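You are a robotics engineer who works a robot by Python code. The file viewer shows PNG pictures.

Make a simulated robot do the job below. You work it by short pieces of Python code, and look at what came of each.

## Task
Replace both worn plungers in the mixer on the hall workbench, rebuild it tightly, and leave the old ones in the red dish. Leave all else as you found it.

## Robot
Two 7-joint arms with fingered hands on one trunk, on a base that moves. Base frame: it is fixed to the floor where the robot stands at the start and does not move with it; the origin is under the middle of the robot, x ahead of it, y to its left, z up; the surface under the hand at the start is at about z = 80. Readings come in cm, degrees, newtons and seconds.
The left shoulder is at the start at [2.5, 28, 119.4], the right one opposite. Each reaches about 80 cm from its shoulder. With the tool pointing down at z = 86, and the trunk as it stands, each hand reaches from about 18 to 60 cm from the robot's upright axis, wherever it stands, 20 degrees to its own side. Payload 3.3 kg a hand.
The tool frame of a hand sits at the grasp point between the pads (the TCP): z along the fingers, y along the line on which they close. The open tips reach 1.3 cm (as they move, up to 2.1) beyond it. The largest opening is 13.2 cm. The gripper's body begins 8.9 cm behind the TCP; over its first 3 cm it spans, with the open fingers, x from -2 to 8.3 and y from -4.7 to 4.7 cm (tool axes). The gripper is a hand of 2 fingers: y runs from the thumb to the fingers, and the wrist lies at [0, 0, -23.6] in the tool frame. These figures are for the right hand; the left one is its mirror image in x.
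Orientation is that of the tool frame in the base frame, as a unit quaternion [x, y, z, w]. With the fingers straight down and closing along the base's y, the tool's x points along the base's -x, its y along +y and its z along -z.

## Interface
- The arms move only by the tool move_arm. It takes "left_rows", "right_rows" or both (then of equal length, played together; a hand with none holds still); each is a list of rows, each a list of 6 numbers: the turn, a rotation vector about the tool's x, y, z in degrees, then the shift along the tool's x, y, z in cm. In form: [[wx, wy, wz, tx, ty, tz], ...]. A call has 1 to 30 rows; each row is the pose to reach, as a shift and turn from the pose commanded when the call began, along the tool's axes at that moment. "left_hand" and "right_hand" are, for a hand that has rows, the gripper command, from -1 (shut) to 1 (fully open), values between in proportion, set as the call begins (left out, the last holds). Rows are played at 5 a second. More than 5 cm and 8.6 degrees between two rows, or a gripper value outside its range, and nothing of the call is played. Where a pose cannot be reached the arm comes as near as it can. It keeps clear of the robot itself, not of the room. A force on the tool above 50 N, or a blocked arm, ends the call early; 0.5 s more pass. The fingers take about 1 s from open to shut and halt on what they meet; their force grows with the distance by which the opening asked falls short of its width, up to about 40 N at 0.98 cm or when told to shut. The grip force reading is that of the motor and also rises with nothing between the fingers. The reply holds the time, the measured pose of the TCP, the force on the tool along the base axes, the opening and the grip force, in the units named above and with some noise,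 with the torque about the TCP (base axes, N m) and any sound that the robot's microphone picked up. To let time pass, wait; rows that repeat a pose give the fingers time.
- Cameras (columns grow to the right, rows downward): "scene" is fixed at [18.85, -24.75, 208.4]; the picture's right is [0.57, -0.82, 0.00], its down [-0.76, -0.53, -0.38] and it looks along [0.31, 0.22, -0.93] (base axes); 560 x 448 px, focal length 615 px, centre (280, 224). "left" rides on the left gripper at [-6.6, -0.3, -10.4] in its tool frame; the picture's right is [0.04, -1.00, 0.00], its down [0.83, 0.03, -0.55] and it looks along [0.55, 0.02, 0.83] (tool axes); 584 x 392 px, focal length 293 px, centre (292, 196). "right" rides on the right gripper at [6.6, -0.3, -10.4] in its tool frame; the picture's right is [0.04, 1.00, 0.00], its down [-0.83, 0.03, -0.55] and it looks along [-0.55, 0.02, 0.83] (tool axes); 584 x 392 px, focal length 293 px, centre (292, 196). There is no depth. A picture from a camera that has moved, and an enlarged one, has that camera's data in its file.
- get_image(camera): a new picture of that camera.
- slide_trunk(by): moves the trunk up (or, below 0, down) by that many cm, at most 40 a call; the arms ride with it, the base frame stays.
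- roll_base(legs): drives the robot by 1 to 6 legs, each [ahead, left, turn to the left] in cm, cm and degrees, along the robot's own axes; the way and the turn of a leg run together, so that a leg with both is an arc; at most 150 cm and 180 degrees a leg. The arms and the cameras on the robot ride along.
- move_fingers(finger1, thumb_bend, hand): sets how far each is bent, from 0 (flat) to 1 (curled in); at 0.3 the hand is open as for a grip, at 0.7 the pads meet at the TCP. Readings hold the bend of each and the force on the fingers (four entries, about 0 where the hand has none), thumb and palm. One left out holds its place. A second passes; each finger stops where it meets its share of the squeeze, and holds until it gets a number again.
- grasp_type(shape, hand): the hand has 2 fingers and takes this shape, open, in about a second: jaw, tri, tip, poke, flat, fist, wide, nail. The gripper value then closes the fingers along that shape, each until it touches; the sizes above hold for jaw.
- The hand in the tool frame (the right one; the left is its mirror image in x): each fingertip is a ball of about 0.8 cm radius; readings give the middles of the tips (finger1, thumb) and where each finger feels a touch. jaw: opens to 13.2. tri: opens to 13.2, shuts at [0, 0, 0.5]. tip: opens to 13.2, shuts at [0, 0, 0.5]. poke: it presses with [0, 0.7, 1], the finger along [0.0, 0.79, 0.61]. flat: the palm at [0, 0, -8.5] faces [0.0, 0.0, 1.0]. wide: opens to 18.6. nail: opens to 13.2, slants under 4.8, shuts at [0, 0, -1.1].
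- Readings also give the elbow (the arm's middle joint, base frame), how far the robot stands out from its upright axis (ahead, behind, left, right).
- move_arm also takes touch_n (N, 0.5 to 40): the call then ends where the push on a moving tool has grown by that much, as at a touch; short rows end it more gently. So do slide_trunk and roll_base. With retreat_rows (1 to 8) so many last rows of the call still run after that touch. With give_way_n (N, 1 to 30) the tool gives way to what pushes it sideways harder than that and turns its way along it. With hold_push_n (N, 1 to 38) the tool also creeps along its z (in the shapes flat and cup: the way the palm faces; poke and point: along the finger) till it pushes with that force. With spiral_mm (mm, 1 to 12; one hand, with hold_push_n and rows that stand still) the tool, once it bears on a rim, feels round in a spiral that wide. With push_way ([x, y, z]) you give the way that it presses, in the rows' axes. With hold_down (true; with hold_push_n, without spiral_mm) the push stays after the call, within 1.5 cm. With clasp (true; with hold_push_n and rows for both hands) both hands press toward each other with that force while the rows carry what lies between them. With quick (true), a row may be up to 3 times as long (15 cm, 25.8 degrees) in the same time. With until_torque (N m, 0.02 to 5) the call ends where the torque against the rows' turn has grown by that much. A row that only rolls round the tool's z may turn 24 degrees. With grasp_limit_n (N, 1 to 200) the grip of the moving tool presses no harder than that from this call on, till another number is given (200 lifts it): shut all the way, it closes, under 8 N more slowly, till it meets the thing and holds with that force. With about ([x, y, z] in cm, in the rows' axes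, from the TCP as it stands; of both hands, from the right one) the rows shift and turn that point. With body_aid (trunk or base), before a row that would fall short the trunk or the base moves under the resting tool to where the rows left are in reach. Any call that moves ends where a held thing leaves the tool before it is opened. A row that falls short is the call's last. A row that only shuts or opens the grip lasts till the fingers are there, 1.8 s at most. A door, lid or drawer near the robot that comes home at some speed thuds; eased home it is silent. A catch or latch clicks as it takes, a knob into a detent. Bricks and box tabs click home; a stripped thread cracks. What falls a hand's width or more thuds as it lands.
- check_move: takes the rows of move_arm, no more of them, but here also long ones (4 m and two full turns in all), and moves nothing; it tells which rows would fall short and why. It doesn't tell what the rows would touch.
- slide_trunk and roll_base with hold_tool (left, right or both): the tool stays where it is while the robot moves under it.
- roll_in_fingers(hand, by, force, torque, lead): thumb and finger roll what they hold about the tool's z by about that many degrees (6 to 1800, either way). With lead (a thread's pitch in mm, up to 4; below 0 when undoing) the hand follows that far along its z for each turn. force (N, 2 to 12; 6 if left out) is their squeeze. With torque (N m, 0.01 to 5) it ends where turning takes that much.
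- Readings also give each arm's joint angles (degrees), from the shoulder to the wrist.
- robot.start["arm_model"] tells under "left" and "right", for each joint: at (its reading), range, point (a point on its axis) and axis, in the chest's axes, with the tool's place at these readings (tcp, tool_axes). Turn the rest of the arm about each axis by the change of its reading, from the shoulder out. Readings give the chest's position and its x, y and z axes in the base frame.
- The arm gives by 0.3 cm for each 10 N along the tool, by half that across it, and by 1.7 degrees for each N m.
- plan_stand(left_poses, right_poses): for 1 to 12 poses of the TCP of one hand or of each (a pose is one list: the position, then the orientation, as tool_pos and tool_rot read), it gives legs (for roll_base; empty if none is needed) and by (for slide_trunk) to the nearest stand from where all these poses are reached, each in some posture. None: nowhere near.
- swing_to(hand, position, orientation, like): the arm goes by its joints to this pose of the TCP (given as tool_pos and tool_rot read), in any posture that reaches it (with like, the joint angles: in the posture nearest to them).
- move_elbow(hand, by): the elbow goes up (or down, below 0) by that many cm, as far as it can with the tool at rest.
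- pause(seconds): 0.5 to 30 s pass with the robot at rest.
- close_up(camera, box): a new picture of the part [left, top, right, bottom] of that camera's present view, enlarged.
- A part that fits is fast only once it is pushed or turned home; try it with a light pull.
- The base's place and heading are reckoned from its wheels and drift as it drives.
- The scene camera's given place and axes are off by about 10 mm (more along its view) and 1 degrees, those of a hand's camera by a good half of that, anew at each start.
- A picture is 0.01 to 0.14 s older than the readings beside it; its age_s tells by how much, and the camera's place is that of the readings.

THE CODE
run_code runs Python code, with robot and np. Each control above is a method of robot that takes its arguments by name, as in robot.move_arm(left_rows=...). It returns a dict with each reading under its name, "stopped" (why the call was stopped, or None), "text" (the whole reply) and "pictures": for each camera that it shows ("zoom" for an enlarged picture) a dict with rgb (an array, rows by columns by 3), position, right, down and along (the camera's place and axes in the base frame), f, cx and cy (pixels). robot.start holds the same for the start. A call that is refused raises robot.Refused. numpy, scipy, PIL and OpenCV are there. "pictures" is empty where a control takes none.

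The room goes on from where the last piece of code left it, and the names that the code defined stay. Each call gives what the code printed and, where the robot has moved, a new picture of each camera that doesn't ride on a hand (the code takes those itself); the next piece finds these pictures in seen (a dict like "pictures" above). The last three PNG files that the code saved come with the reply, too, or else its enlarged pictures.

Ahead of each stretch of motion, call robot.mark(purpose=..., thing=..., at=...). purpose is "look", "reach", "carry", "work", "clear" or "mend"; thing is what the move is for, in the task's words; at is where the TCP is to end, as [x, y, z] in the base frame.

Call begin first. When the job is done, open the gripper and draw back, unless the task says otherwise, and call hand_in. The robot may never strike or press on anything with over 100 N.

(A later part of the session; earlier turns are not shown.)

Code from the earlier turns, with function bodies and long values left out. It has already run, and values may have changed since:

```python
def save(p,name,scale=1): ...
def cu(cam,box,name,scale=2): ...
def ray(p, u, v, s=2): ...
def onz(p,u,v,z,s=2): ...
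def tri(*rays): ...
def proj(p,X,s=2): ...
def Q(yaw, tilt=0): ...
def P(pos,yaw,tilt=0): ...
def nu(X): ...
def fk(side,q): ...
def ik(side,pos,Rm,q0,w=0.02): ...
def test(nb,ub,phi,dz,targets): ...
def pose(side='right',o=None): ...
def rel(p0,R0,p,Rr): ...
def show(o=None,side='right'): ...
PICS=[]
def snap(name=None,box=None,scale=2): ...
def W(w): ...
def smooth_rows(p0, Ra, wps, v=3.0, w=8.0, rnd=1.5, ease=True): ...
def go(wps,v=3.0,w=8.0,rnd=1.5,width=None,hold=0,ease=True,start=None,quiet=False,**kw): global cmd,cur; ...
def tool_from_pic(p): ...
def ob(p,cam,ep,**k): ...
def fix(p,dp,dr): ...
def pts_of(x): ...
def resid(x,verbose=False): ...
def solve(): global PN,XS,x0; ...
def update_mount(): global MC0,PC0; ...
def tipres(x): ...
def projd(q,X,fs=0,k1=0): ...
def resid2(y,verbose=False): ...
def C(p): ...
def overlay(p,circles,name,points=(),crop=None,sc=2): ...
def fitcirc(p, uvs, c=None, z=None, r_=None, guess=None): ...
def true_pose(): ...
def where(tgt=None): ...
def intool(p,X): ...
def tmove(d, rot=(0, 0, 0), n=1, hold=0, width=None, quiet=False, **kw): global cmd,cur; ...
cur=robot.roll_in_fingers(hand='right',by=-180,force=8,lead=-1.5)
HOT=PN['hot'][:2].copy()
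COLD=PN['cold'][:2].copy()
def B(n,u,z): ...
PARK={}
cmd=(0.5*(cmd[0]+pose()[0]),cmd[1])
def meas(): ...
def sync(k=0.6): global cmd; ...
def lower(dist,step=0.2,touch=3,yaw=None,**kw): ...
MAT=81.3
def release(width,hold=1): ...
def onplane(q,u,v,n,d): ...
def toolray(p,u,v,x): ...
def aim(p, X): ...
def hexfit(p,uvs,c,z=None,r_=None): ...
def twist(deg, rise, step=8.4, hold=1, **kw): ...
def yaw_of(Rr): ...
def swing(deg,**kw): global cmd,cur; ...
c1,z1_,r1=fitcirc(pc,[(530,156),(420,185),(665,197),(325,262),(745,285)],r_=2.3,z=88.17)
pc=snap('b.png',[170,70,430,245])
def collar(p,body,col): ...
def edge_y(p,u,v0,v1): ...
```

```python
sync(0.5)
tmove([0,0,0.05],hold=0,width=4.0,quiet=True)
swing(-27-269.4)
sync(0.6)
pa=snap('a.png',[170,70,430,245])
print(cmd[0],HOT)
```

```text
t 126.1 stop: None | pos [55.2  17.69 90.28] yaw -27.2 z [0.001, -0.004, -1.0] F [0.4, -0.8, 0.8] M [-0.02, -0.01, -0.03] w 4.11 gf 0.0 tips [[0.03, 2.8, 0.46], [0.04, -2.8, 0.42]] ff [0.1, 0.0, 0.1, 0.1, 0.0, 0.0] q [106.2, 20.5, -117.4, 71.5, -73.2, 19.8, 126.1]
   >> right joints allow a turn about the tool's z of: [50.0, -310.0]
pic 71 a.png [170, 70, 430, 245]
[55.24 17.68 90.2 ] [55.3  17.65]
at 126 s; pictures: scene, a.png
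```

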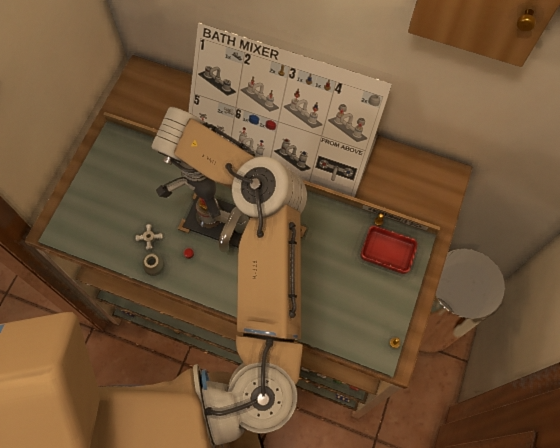

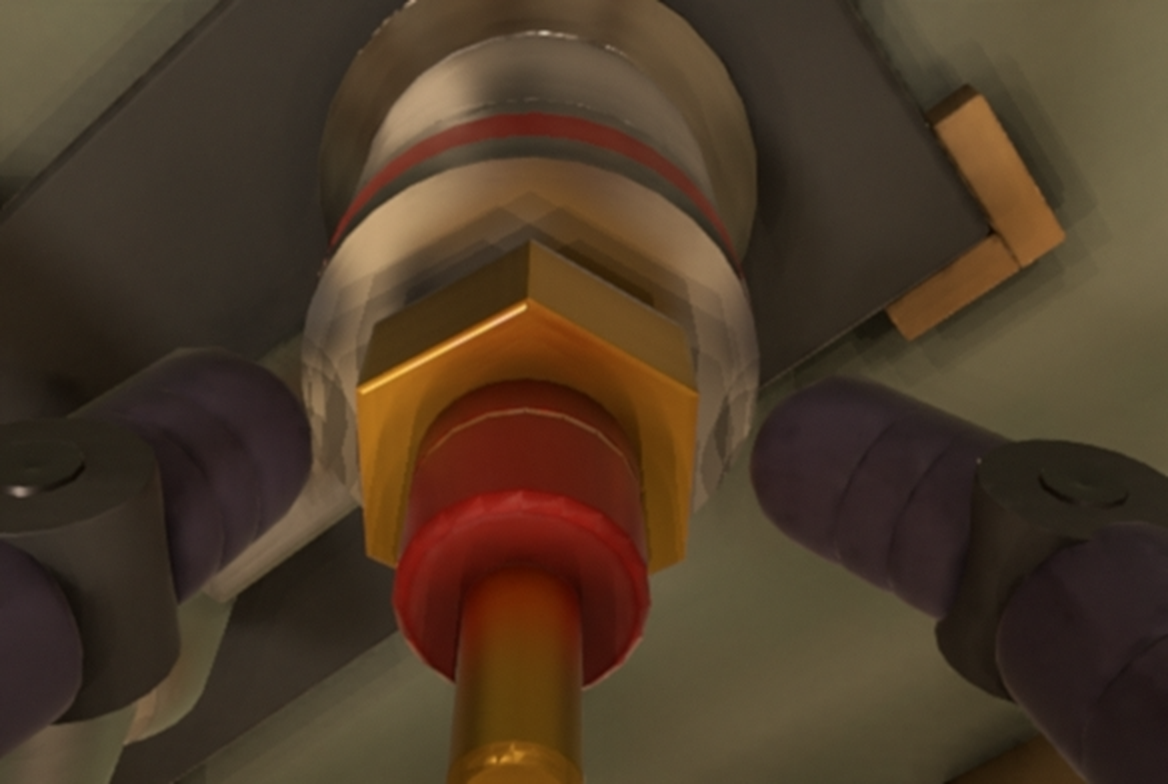

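```python
tmove([-0.05,-0.06,0.05],hold=1,width=0,grasp_limit_n=25)
twist(75,0.04,hold=0,hold_push_n=4,push_way=[0,0,-1])
pc=snap('b.png',[170,70,430,245])
```

```text
t 127.2 stop: None | pos [55.22 17.62 90.08] yaw -27.2 z [0.001, -0.002, -1.0] F [0.6, 0.0, -0.1] M [0.0, 0.02, -0.03] w 3.12 gf 25.2 tips [[-0.04, 2.2, 0.41], [0.06, -2.21, 0.25]] ff [21.3, 0.0, 0.0, 0.0, 21.3, 0.1] q [106.0, 20.8, -117.4, 71.8, -73.0, 19.6, 125.9]
   >> right joints allow a turn about the tool's z of: [50.0, -310.0]
t 129.5 stop: None | pos [55.28 17.68 90.28] yaw 47.9 z [0.001, -0.002, -1.0] F [1.7, 2.9, -3.6] M [0.0, 0.03, -0.04] w 3.09 gf 24.1 tips [[-0.04, 2.2, 0.41], [0.06, -2.21, 0.25]] ff [22.4, 0.0, 0.0, 0.0, 20.5, 0.0] q [111.4, 18.7, -128.8, 75.6, -63.0, 25.8, 57.0]
   >> right joints allow a turn about the tool's z of: [120.0, -240.0]
pic 72 b.png [170, 70, 430, 245]
at 130 s; pictures: scene, b.png
```

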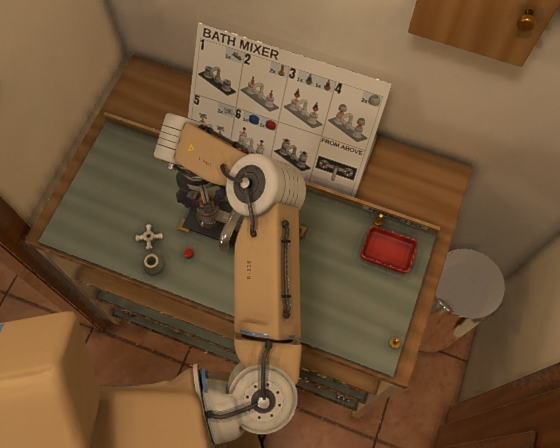

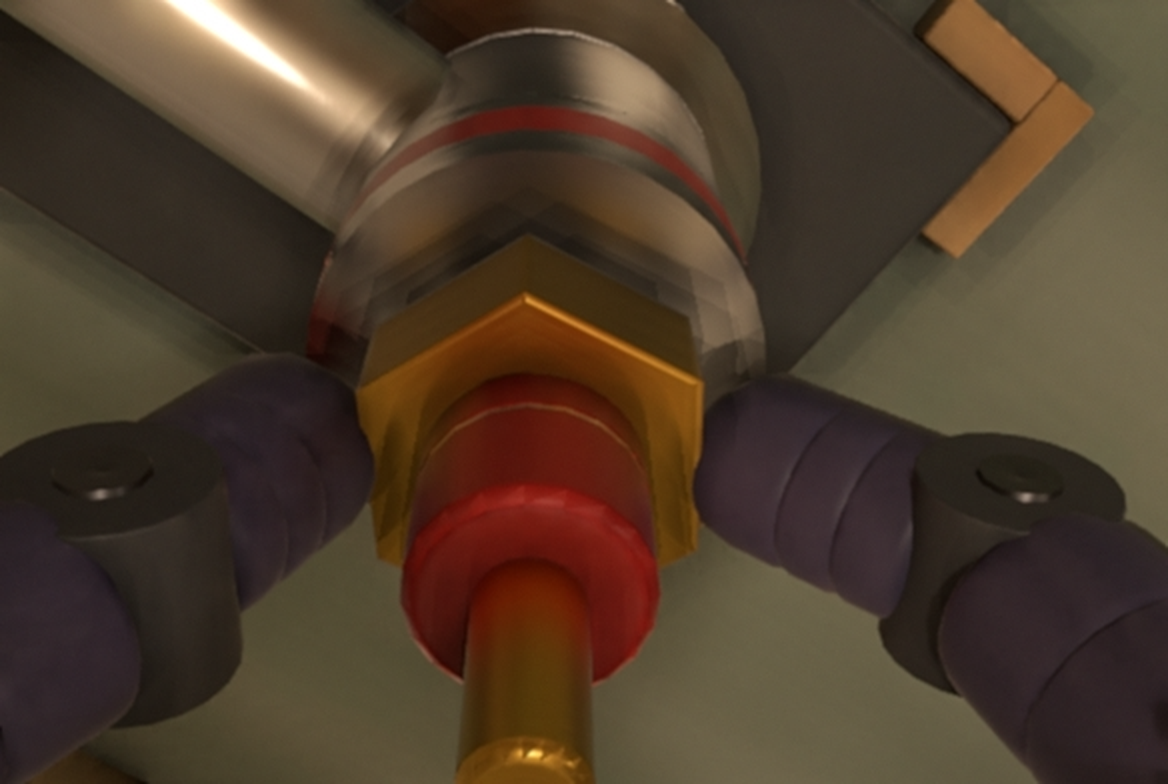

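```python
twist(165,0.09,hold=0,hold_push_n=4,push_way=[0,0,-1])
pc=snap('b.png',[170,70,430,245])
```

```text
t 133.9 stop: None | pos [55.18 17.64 90.53] yaw -147.1 z [0.001, -0.004, -1.0] F [0.4, -0.3, -1.3] M [0.0, 0.0, 0.02] w 3.07 gf 25.2 tips [[-0.01, 2.12, 0.4], [0.02, -2.21, 0.35]] ff [22.3, 0.0, 0.1, 0.0, 22.3, 0.0] q [119.3, 12.7, -147.6, 80.4, -42.8, 34.3, -96.2]
   >> right joints allow a turn about the tool's z of: [290.0, -70.0]
pic 73 b.png [170, 70, 430, 245]
at 134 s; pictures: scene, b.png
```

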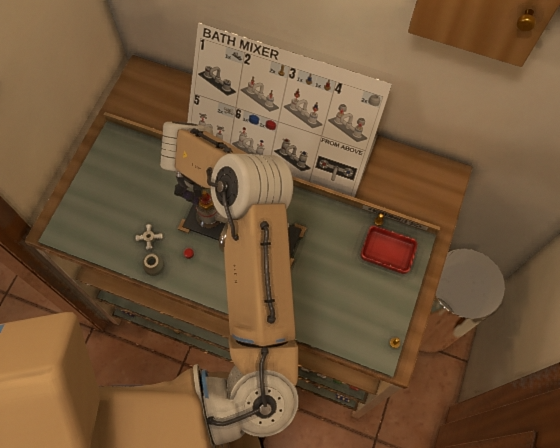

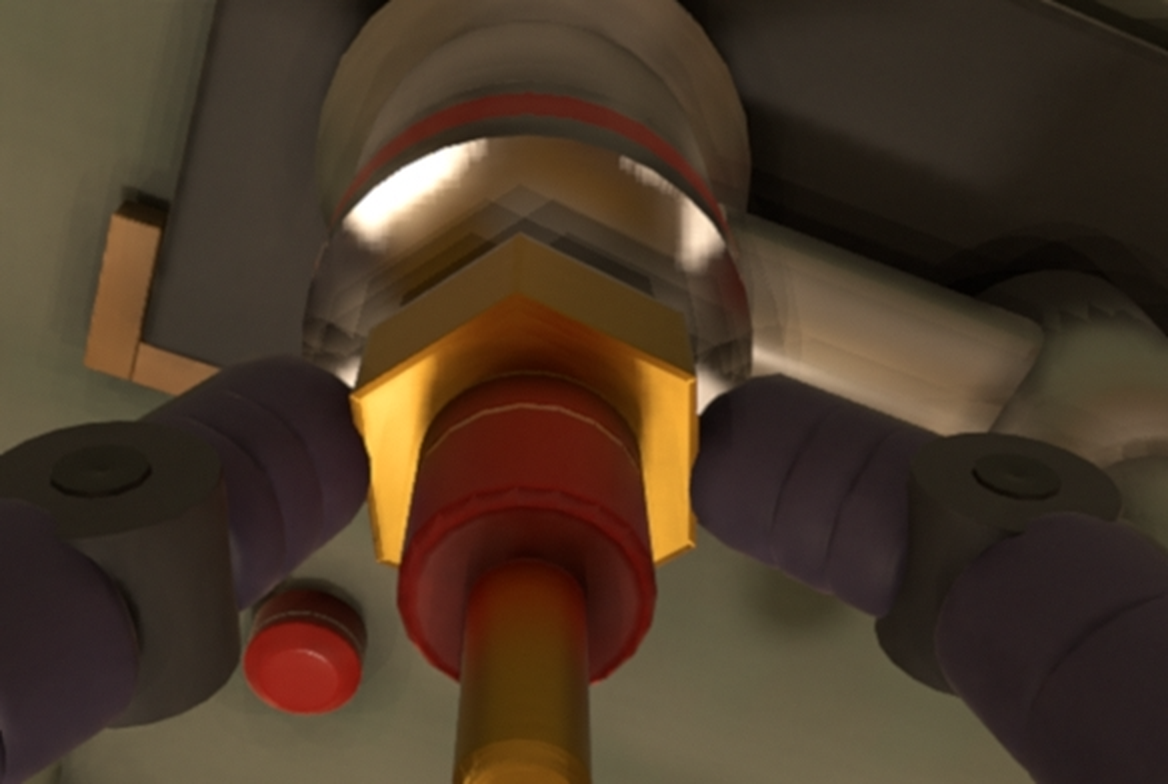

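```python
sync(0.5)
robot.mark(purpose='carry',thing='hot headgear to the mat',at=list(B(43.3,3,83.5)))
y0=yaw_of(cmd[1])
go([(cmd[0]+[0,0,4.5],Q(y0))],v=0.5,ease=False,touch_n=5)
pc=snap('b.png',[170,30,430,205])
```

```text
t 136.2 stop: None | pos [55.26 17.58 95.18] yaw -147.5 z [-0.001, -0.002, -1.0] F [-0.3, 0.4, -1.7] M [0.03, -0.01, 0.01] w 3.07 gf 24.8 tips [[-0.01, 2.12, 0.4], [0.02, -2.21, 0.35]] ff [22.2, 0.1, 0.0, 0.1, 22.2, 0.1] q [118.7, 17.7, -131.3, 76.5, -64.1, 32.3, -107.5]
   >> right joints allow a turn about the tool's z of: [290.0, -70.0]
    err [ 0.07 -0.02  0.11] [-0.14  0.08 -0.34] rows 9
pic 75 b.png [170, 30, 430, 205]
at 136 s; pictures: scene, b.png
```

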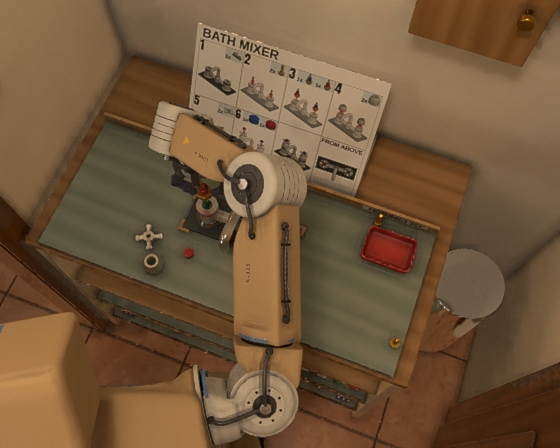

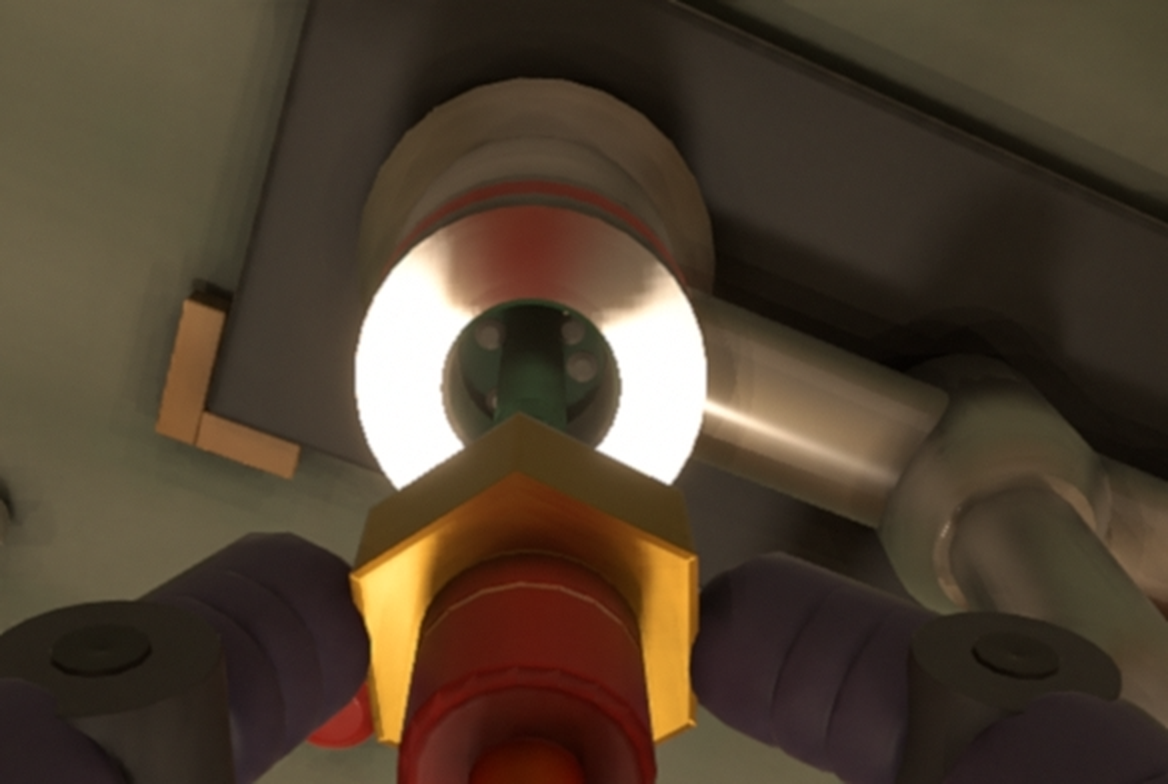

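```python
go([(B(54,5.5,95.6),Q(150)),(B(47,5,95),Q(80)),(B(43.5,3,92),Q(30)),(B(43.5,3,85.2),Q(13))],v=2.6,w=8.3,rnd=1.0)
sync(0.6)
pa=snap('a.png',[140,70,440,272])
```

```text
t 141.9 stop: None | pos [41.6  12.82 85.04] yaw 13.1 z [0.002, -0.002, -1.0] F [-0.2, -0.3, -1.7] M [0.02, -0.01, 0.01] w 3.06 gf 24.7 tips [[-0.01, 2.12, 0.4], [0.02, -2.21, 0.35]] ff [21.9, 0.0, 0.0, 0.0, 21.9, 0.0] q [103.0, 22.5, -115.1, 110.2, -67.2, 2.9, 121.1]
   >> right joints allow a turn about the tool's z of: [50.0, -300.0]
    err [-0.07 -0.   -0.16] [-0.1  -0.13  0.1 ] rows 26
pic 77 a.png [140, 70, 440, 272]
at 142 s; pictures: scene, a.png
```

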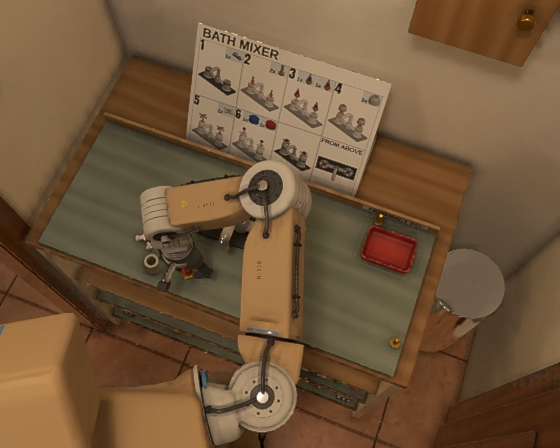

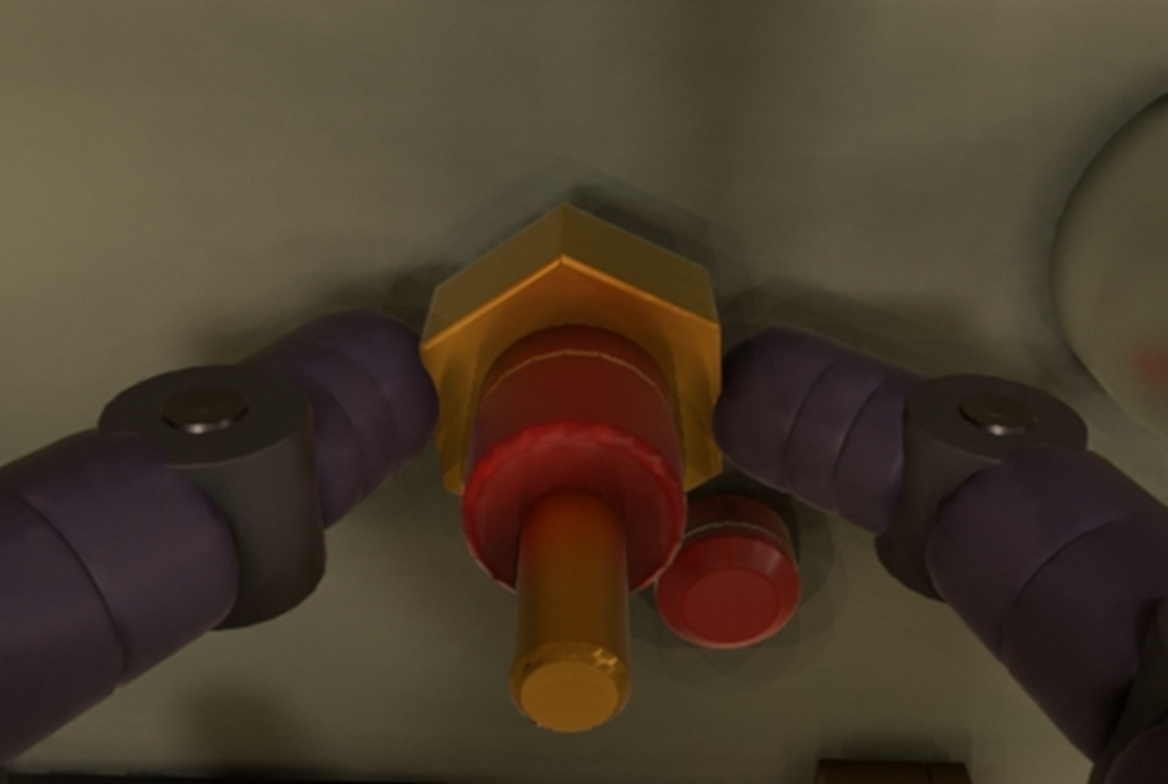

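```python
lower(2.4,step=0.2,touch=2.5)
pa=snap('a.png',[140,70,440,272])
assert cur['stopped'] and cmd[0][2]<84.4
PARK['head_hot']=(cmd[0].copy(),13.0)
robot.mark(purpose='clear',thing='hot headgear on the mat',at=list(cmd[0]))
release(4.2)
HEADH_pic=snap('b.png',[140,70,440,272])
```

```text
t 144.4 stop: stopped in row 10 (right hand): the force on the tool changed by as much as was asked; the commanded pose now lies on the row's line, as far along as the tool got | pos [41.69 12.9  83.51] yaw 12.9 z [0.002, 0.002, -1.0] F [0.8, -0.6, -0.8] M [-0.01, 0.01, 0.0] w 3.07 gf 25.1 tips [[-0.01, 2.12, 0.4], [0.02, -2.21, 0.35]] ff [22.2, 0.0, 0.0, 0.1, 22.1, 0.0] q [100.7, 22.3, -115.8, 109.2, -66.2, 0.6, 120.4]
   >> right joints allow a turn about the tool's z of: [50.0, -300.0]
   >> stopped in row 10 (right hand): the force on the tool changed by as much as was asked; the commanded pose now lies on the row's line, as far along as the tool got
    err [0.04 0.05 0.83] [ 0.13 -0.1  -0.23] rows 12
pic 79 a.png [140, 70, 440, 272]
t 145.6 stop: None | pos [41.65 12.93 83.48] yaw 12.9 z [0.002, 0.002, -1.0] F [-1.1, -1.2, 0.5] M [0.01, -0.01, -0.02] w 4.23 gf 0.0 tips [[0.09, 2.72, 0.53], [-0.04, -2.92, 0.47]] ff [0.0, 0.1, 0.1, 0.0, 0.0, 0.0] q [100.6, 22.2, -115.8, 109.1, -66.1, 0.5, 120.4]
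   >> right joints allow a turn about the tool's z of: [50.0, -300.0]
pic 80 b.png [140, 70, 440, 272]
at 146 s; pictures: scene, a.png, b.png
```

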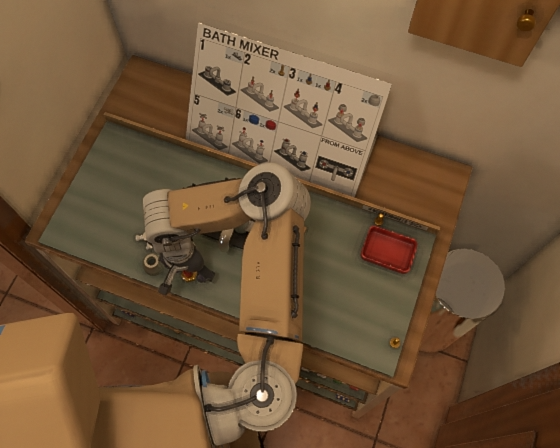

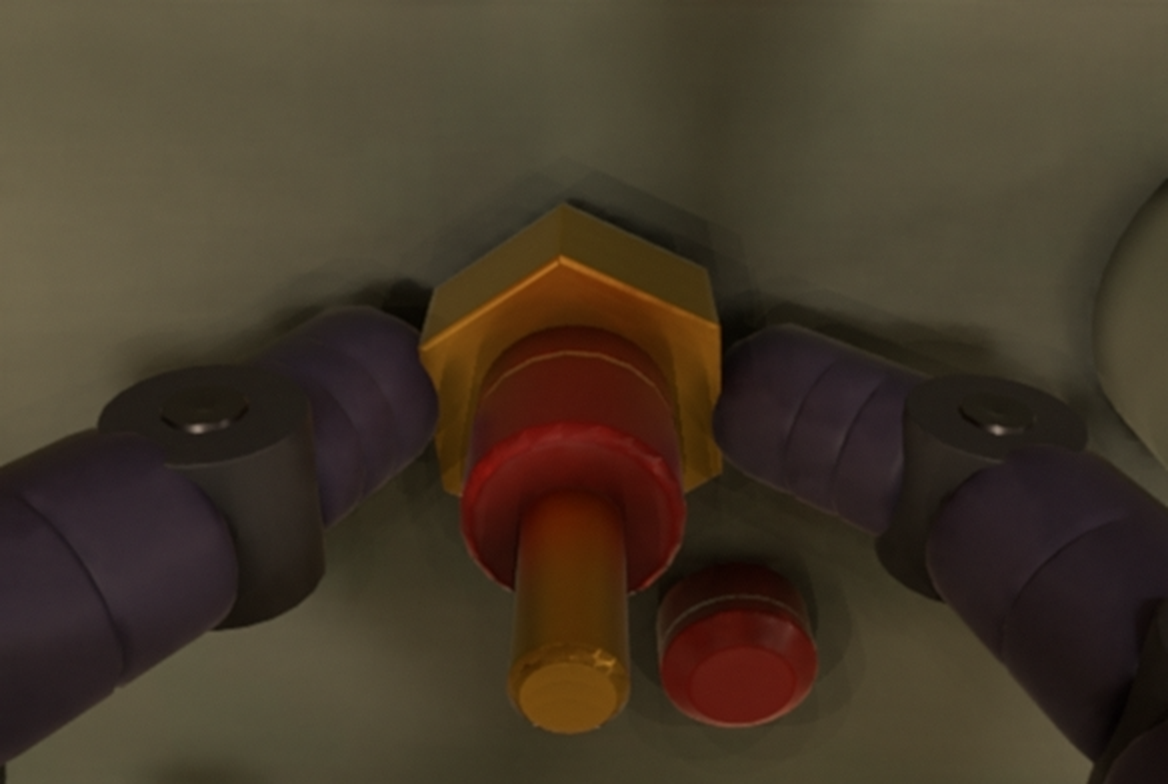

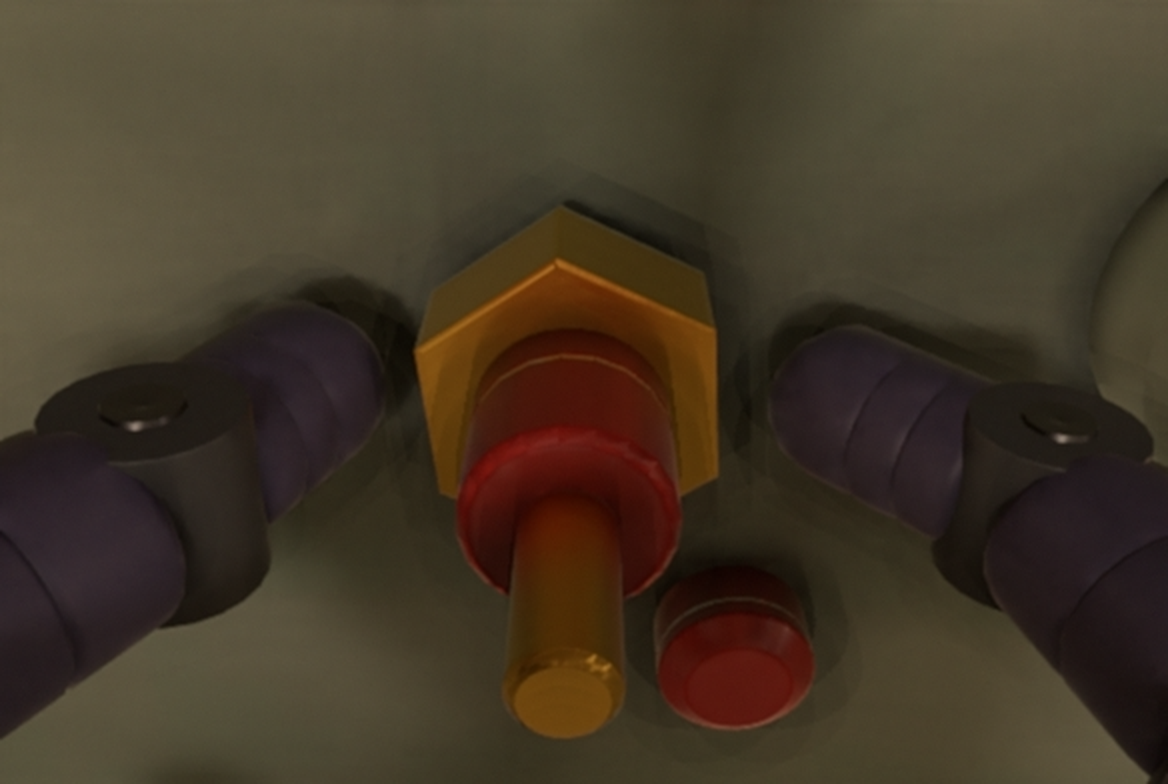

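```python
robot.mark(purpose='reach',thing='blue cap of the cold tap',at=[*COLD,94.25])
go([(cmd[0]+[0,0,8],Q(13)),(B(45,0,98.5),Q(3)),(B(52,-7,99.3),Q(-18)),([*COLD,98.5],Q(-32)),([*COLD,95.6],Q(-32))],v=3.4,rnd=1.5,hold=1,width=3.6)
sync()
pa=snap('a.png',[190,90,410,238])
```

```text
t 149.1 stop: None | pos [58.86  2.42 95.47] yaw -31.8 z [-0.005, 0.004, -1.0] F [1.1, 0.4, 0.4] M [0.01, -0.04, 0.04] w 3.49 gf 0.0 tips [[0.07, 2.57, 0.46], [0.02, -2.68, 0.45]] ff [0.0, 0.0, 0.1, 0.0, 0.0, 0.0] q [127.3, 48.3, -129.2, 101.6, -74.3, 20.3, 128.2]
   >> right joints allow a turn about the tool's z of: [40.0, -300.0]
    err [ 0.03  0.01 -0.13] [0.2 0.3 0.2] rows 13
pic 82 a.png [190, 90, 410, 238]
at 149 s; pictures: scene, a.png
```

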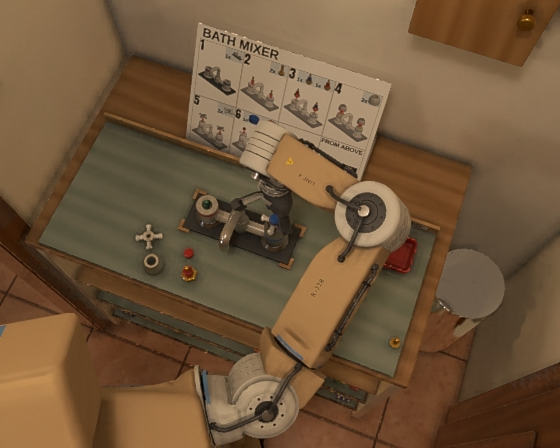

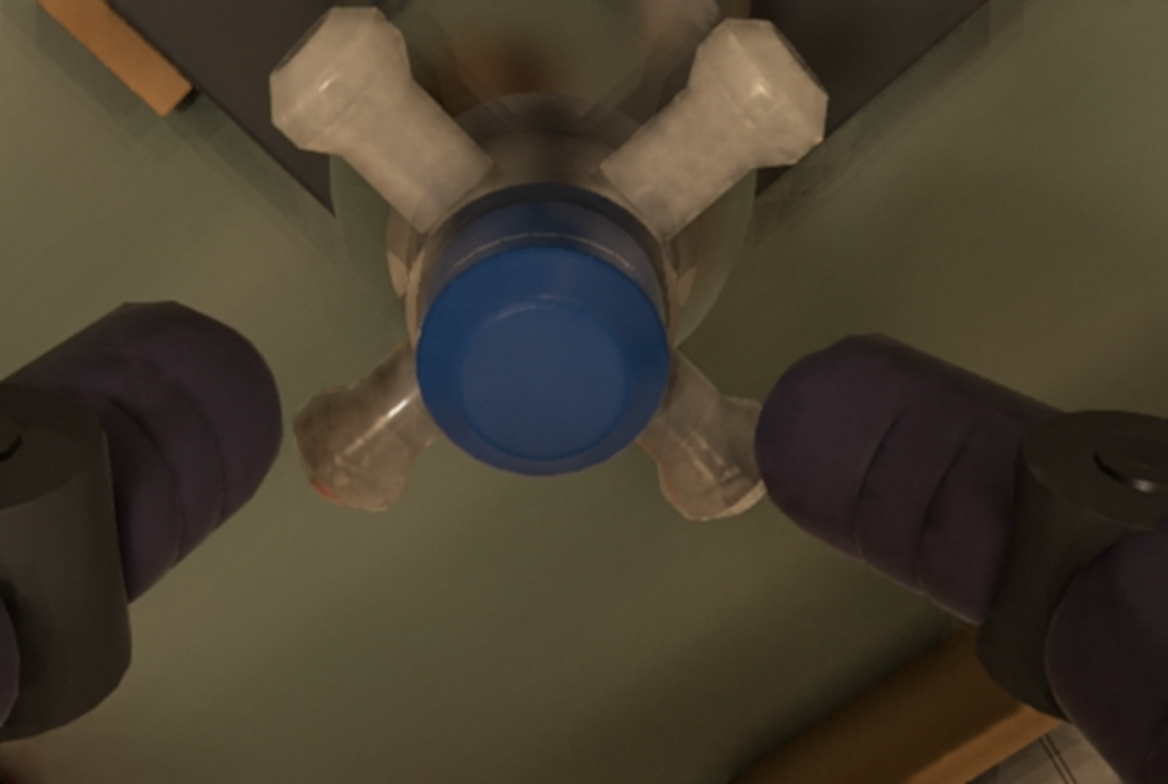

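```python
c,z,r_=fitcirc(pa,[(417,358),(670,364),(543,246),(543,476)],z=94.08);print(intool(pa,[*c,z]))
t=aim(pa,[*c,z]);print(t)
go([([t[0],t[1],t[2]+0.2],Q(-32))],v=0.8,hold=1)
tmove([0,0,0],hold=1,width=0,grasp_limit_n=18)
pb=snap('a.png',[190,90,410,238])
robot.mark(purpose='work',thing='pull off the blue cap',at=[*COLD,95.2])
CAPC_grip=cmd[0].copy()
tmove([0,0,-0.9],n=4,touch_n=12)
pc=snap('b.png',[190,90,410,238])
```

```text
circle [58.84  2.51] z 94.08 r 1.04 res [-0.0, -0.0, 0.0, 0.0]
[-0.01  0.13  1.58]
[58.9   2.52 94.  ]
t 149.9 stop: None | pos [58.91  2.42 94.3 ] yaw -31.9 z [0.006, 0.0, -1.0] F [-0.1, 0.1, 0.6] M [0.0, -0.01, -0.02] w 3.49 gf 0.0 tips [[0.07, 2.57, 0.46], [0.02, -2.68, 0.45]] ff [0.0, 0.0, 0.0, 0.0, 0.1, 0.0] q [126.8, 47.5, -131.4, 102.3, -71.5, 18.9, 129.5]
   >> right joints allow a turn about the tool's z of: [40.0, -300.0]
    err [ 0.01 -0.1   0.1 ] [ 0.02 -0.36  0.06] rows 4
t 151.8 stop: None | pos [58.94  2.31 94.41] yaw -31.9 z [0.006, 0.0, -1.0] F [0.0, -1.3, 0.4] M [0.01, -0.02, -0.02] w 1.64 gf 9.1 tips [[-0.07, 1.54, 0.47], [0.0, -1.54, 0.46]] ff [10.6, 0.0, 0.0, 0.1, 12.3, 0.0] q [126.7, 47.6, -131.5, 102.2, -71.5, 18.9, 129.4]
   >> right joints allow a turn about the tool's z of: [40.0, -300.0]
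pic 83 a.png [190, 90, 410, 238]
t 153.1 stop: None | pos [58.96  2.44 95.11] yaw -31.9 z [0.006, 0.0, -1.0] F [0.0, 0.0, -0.1] M [-0.01, -0.01, 0.02] w 1.71 gf 8.0 tips [[-0.01, 1.69, 0.53], [0.06, -1.48, 0.44]] ff [7.8, 0.0, 0.1, 0.0, 7.7, 0.0] q [127.9, 47.5, -131.0, 102.1, -72.7, 19.9, 129.1]
   >> right joints allow a turn about the tool's z of: [40.0, -300.0]
   >> heard: pop
pic 84 b.png [190, 90, 410, 238]
at 153 s; pictures: scene, a.png, b.png
```

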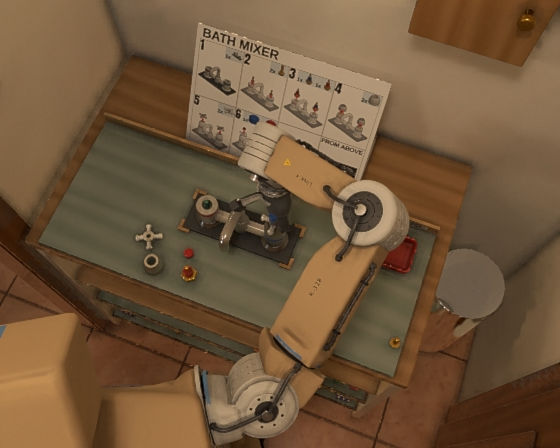

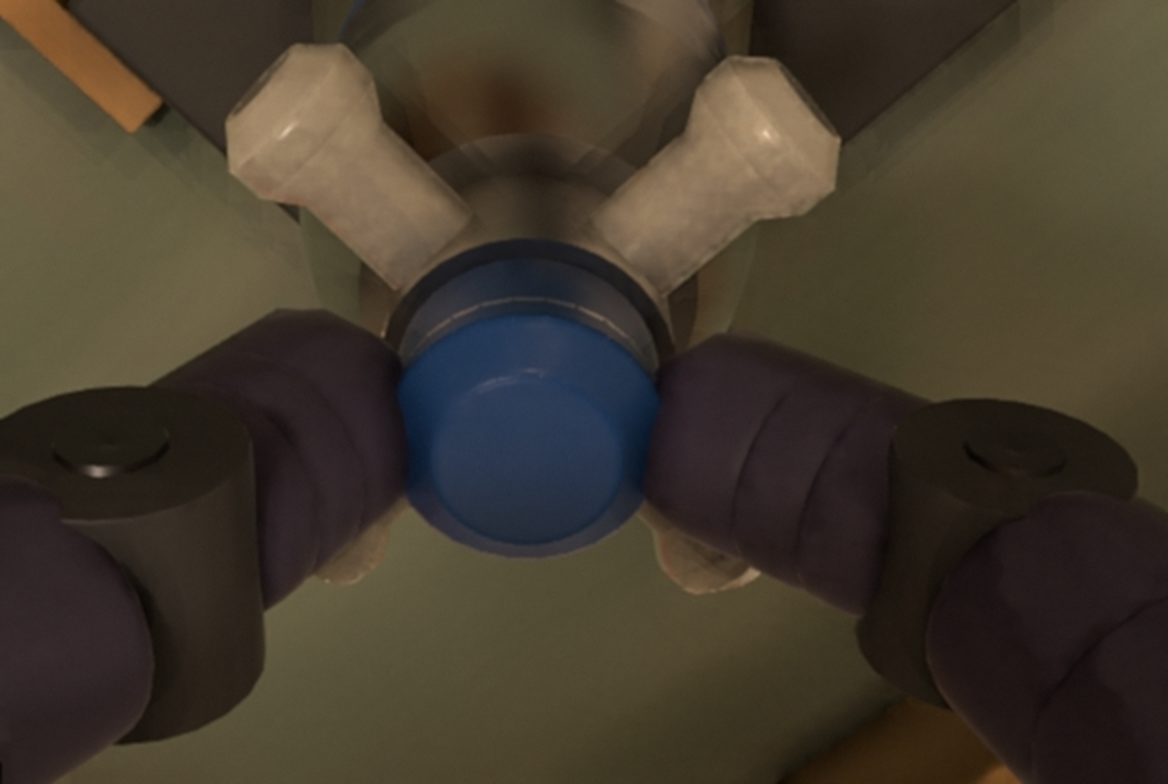

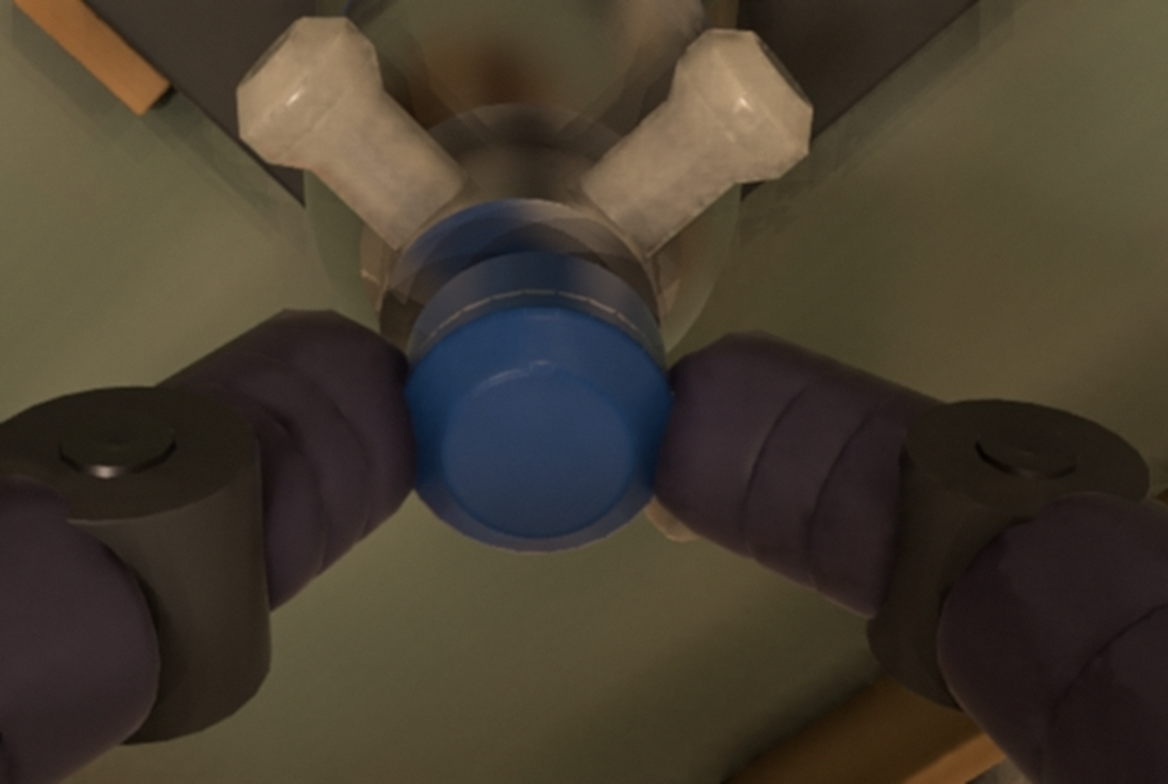

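```python
def park(name,wps,yaw,low,width,box,v=2.8):
    go(wps,v=v,rnd=1.0); sync(0.5)
    lower(low,step=0.2,touch=2.5,yaw=yaw)
    assert cur['stopped'],'no touch'
    PARK[name]=(cmd[0].copy(),yaw)
    robot.mark(purpose='clear',thing=name.replace('_',' ')+' on the mat',at=list(cmd[0]))
    release(width)
    return snap('b.png',box)
robot.mark(purpose='carry',thing='blue cap to the mat',at=list(B(48,-13,82.7)))
sync(0.4)
CAPC_pic=park('cap_cold',[([cmd[0][0],cmd[0][1],96.8],Q(-32)),(B(51,-12.7,96.8),Q(0)),(B(48,-13,92),Q(13)),(B(48,-13,83.5),Q(13))],13,1.4,3.6,[190,90,410,238])
robot.mark(purpose='reach',thing='cold handle',at=[*COLD,93.0])
go([(cmd[0]+[0,0,9],Q(13)),(B(51,-12.7,97),Q(0)),([*COLD,97],Q(-32)),([*COLD,95.2],Q(-32))],v=3.2,rnd=1.2,hold=1)
sync()
pa=snap('a.png',[190,90,410,238])
```

```text
t 155.8 stop: None | pos [49.62 -1.68 83.6 ] yaw 13.0 z [0.002, 0.004, -1.0] F [-0.1, 0.1, 0.1] M [-0.01, -0.02, -0.01] w 1.6 gf 7.8 tips [[0.07, 1.53, 0.53], [0.06, -1.48, 0.44]] ff [12.6, 0.0, 0.0, 0.0, 12.5, 0.0] q [107.8, 55.4, -125.1, 125.9, -66.9, -5.1, 102.0]
   >> right joints allow a turn about the tool's z of: [70.0, -270.0]
    err [-0.08  0.05  0.1 ] [ 0.24 -0.09 -0.03] rows 11
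t 157.7 stop: stopped in row 7 (right hand): the force on the tool changed by as much as was asked; the commanded pose now lies on the row's line, as far along as the tool got | pos [49.59 -1.62 82.65] yaw 12.9 z [0.002, 0.004, -1.0] F [-0.6, -0.5, 1.0] M [-0.04, -0.02, -0.02] w 1.61 gf 8.4 tips [[0.06, 1.75, 0.5], [0.06, -1.48, 0.44]] ff [7.9, 0.1, 0.0, 0.0, 9.4, 0.0] q [105.9, 54.9, -125.4, 124.7, -65.7, -6.4, 101.2]
   >> right joints allow a turn about the tool's z of: [70.0, -270.0]
   >> stopped in row 7 (right hand): the force on the tool changed by as much as was asked; the commanded pose now lies on the row's line, as far along as the tool got
    err [-0.07  0.1   0.54] [ 0.24 -0.09 -0.14] rows 8
t 159.7 stop: None | pos [49.58 -1.76 82.69] yaw 12.9 z [0.002, -0.002, -1.0] F [-0.2, 0.0, 1.3] M [0.02, -0.01, 0.0] w 3.51 gf 0.0 tips [[-0.04, 2.76, 0.58], [-0.07, -2.74, 0.41]] ff [1.4, 0.0, 0.1, 0.0, 0.1, 0.1] q [106.0, 54.6, -125.3, 124.9, -66.1, -6.4, 101.7]
   >> right joints allow a turn about the tool's z of: [70.0, -270.0]
pic 88 b.png [190, 90, 410, 238]
t 162.3 stop: None | pos [59.    2.39 95.1 ] yaw -31.9 z [-0.008, -0.006, -1.0] F [-0.4, 0.5, 0.2] M [0.0, 0.0, 0.03] w 3.56 gf 0.2 tips [[-0.05, 2.65, 0.62], [0.02, -2.7, 0.45]] ff [0.0, 0.0, 0.0, 0.0, 0.0, 0.1] q [125.7, 48.3, -126.8, 100.5, -76.4, 20.0, 127.4]
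   >> right joints allow a turn about the tool's z of: [40.0, -300.0]
    err [ 0.17 -0.02 -0.1 ] [-0.35  0.46  0.06] rows 12
pic 90 a.png [190, 90, 410, 238]
at 162 s; pictures: scene, b.png, a.png
```

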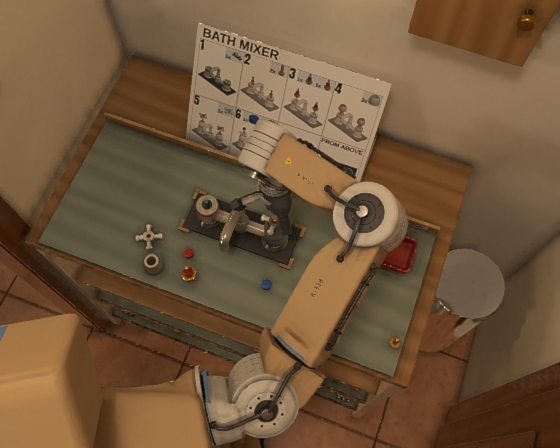

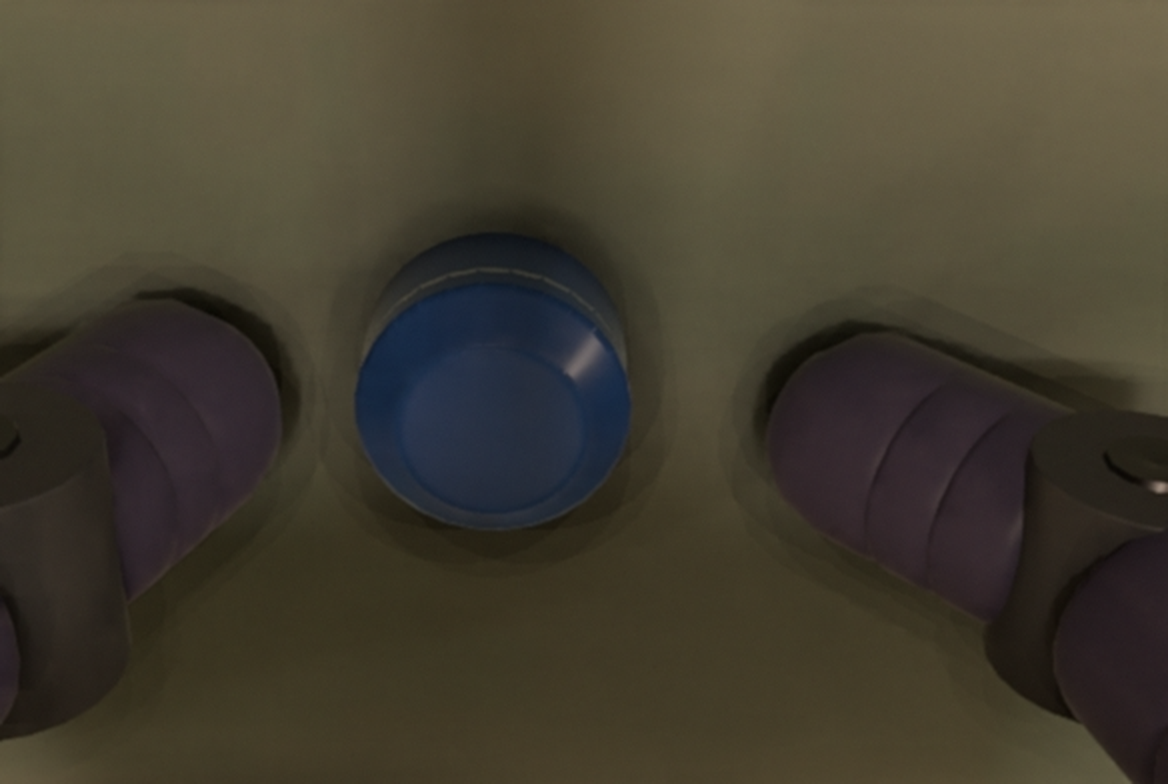

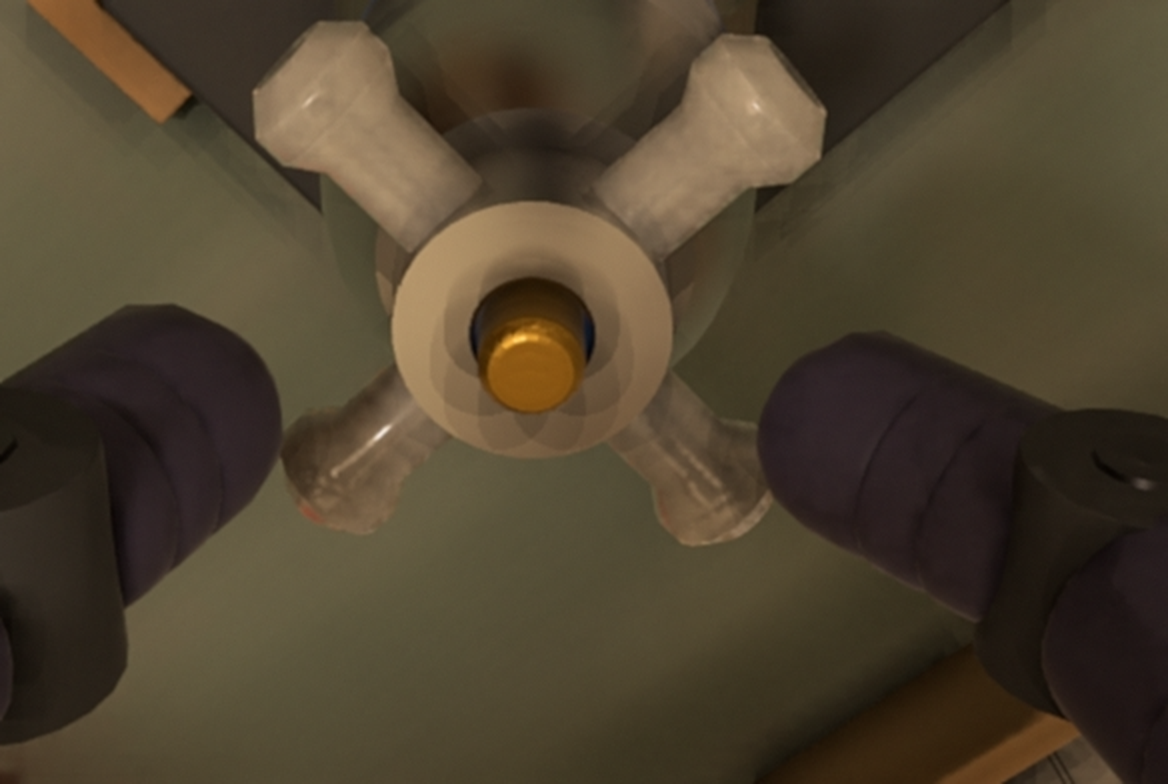

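```python
c,z,r_=fitcirc(CAPC_pic,[(355,402),(631,406),(493,283),(493,530)],z=MAT+1.0);CAPC=c.copy()
c,z,r_=fitcirc(pa,[(391,325),(673,333),(532,200),(532,459)],r_=1.2,guess=93);print(intool(pa,[*c,z]))
t=aim(pa,[*c,z]);print(t)
go([([t[0],t[1],93.0],Q(-32))],v=1.0,hold=1)
robot.mark(purpose='carry',thing='cold handle off the spindle to the mat',at=list(B(49,-21.5,82.8)))
tmove([0,0,0],hold=1,width=0,grasp_limit_n=10)
pb=snap('c.png',[190,90,410,238])
go([(cmd[0]+[0,0,2.8],Q(-32))],v=0.5,ease=False,touch_n=10)
assert not cur['stopped'] and cur['right_gripper_width']>1.5
HANDC_pic=park('handle_cold',[(B(53,-17.5,96.2),Q(-32)),(B(49,-21.5,91),Q(-32)),(B(49,-21.5,83.6),Q(-32))],-32,1.4,3.6,[190,90,410,238])
robot.mark(purpose='reach',thing='cold shroud',at=[*COLD,89.4])
go([(cmd[0]+[0,0,2.5],Q(-32))],v=2.5,ease=False,quiet=True)
go([(cmd[0]+[0,0,6],Q(-32)),(B(53,-17,96.5),Q(-33)),([*COLD,96.5],Q(-35)),([*COLD,93],Q(-35))],v=3.2,rnd=1.5,hold=1,width=6.0)
sync()
pa=snap('a.png',[170,40,430,215])
```

```text
circle [49.48 -1.97] z 82.30 r 1.03 res [-0.01, -0.01, 0.01, 0.0]
circle [58.98  2.43] z 92.93 r 1.20 res [-0.0, -0.0, 0.0, 0.0]
[0.   0.03 2.13]
[58.94  2.43 93.  ]
t 163.5 stop: None | pos [58.86  2.41 93.13] yaw -31.8 z [-0.002, -0.001, -1.0] F [-0.6, 0.7, -0.5] M [0.02, 0.02, 0.02] w 3.56 gf 0.0 tips [[-0.05, 2.65, 0.62], [0.02, -2.7, 0.45]] ff [0.0, 0.0, 0.0, 0.0, 0.1, 0.1] q [122.7, 49.0, -126.8, 101.4, -74.0, 16.9, 128.4]
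   >> right joints allow a turn about the tool's z of: [40.0, -300.0]
    err [-0.08 -0.02  0.13] [-0.08  0.14  0.2 ] rows 5
t 165.1 stop: None | pos [58.87  2.42 93.12] yaw -31.8 z [-0.002, -0.001, -1.0] F [-0.4, -0.1, 0.0] M [0.03, 0.02, -0.03] w 2.06 gf 10.5 tips [[0.02, 1.72, 0.51], [0.0, -1.85, 0.4]] ff [8.7, 0.0, 0.0, 0.0, 8.2, 0.0] q [122.7, 49.0, -126.8, 101.4, -74.0, 16.9, 128.4]
   >> right joints allow a turn about the tool's z of: [40.0, -300.0]
pic 91 c.png [190, 90, 410, 238]
t 166.8 stop: None | pos [58.92  2.44 95.83] yaw -31.8 z [-0.002, 0.001, -1.0] F [0.6, -0.1, -0.8] M [0.0, 0.0, 0.0] w 2.06 gf 10.1 tips [[0.02, 1.72, 0.51], [0.0, -1.85, 0.4]] ff [8.6, 0.1, 0.0, 0.1, 8.5, 0.0] q [126.8, 48.4, -127.1, 101.2, -76.4, 20.2, 127.8]
   >> right joints allow a turn about the tool's z of: [40.0, -300.0]
    err [-0.02  0.01  0.03] [0.03 0.11 0.2 ] rows 6
t 169.3 stop: None | pos [52.59 -9.84 83.67] yaw -31.8 z [-0.003, -0.003, -1.0] F [-0.8, 0.6, -0.4] M [0.0, 0.01, 0.01] w 2.04 gf 10.1 tips [[0.02, 1.72, 0.51], [0.0, -1.85, 0.4]] ff [8.5, 0.0, 0.1, 0.1, 8.5, 0.0] q [114.0, 74.6, -130.1, 127.6, -72.0, -6.4, 130.0]
   >> right joints allow a turn about the tool's z of: [40.0, -300.0]
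    err [-0.02 -0.06  0.07] [-0.19  0.17  0.2 ] rows 10
t 171.2 stop: stopped in row 7 (right hand): the force on the tool changed by as much as was asked; the commanded pose now lies on the row's line, as far along as the tool got | pos [52.59 -9.9  82.58] yaw -31.8 z [-0.002, 0.001, -1.0] F [0.1, 0.1, 0.2] M [-0.03, -0.01, -0.03] w 2.12 gf 10.4 tips [[0.02, 1.72, 0.51], [0.0, -1.85, 0.4]] ff [8.8, 0.1, 0.1, 0.1, 8.7, 0.0] q [111.0, 74.8, -128.4, 126.9, -71.1, -7.7, 129.2]
   >> right joints allow a turn about the tool's z of: [40.0, -300.0]
   >> stopped in row 7 (right hand): the force on the tool changed by as much as was asked; the commanded pose now lies on the row's line, as far along as the tool got
    err [-0.05 -0.09  0.32] [0.03 0.11 0.2 ] rows 7
t 172.4 stop: None | pos [52.58 -9.91 82.59] yaw -31.8 z [-0.002, -0.001, -1.0] F [-0.7, 0.3, -0.2] M [-0.03, -0.03, -0.02] w 3.74 gf 0.0 tips [[-0.03, 2.61, 0.47], [-0.02, -2.7, 0.39]] ff [0.0, 0.0, 0.0, 0.1, 0.0, 0.1] q [111.1, 74.8, -128.4, 126.9, -71.2, -7.6, 129.2]
   >> right joints allow a turn about the tool's z of: [40.0, -300.0]
pic 94 b.png [190, 90, 410, 238]
t 175.4 stop: None | pos [58.79  2.34 93.04] yaw -35.0 z [0.007, -0.004, -1.0] F [0.1, 0.0, -0.6] M [0.01, -0.01, 0.01] w 5.99 gf 0.1 tips [[0.02, 3.74, 0.51], [0.03, -3.82, 0.41]] ff [0.1, 0.1, 0.0, 0.0, 0.0, 0.0] q [124.2, 48.5, -128.8, 102.3, -72.8, 17.2, 132.4]
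   >> right joints allow a turn about the tool's z of: [40.0, -310.0]
    err [-0.04 -0.07  0.04] [-0.25 -0.4  -0.02] rows 10
pic 96 a.png [170, 40, 430, 215]
at 175 s; pictures: scene, c.png, b.png, a.png
```

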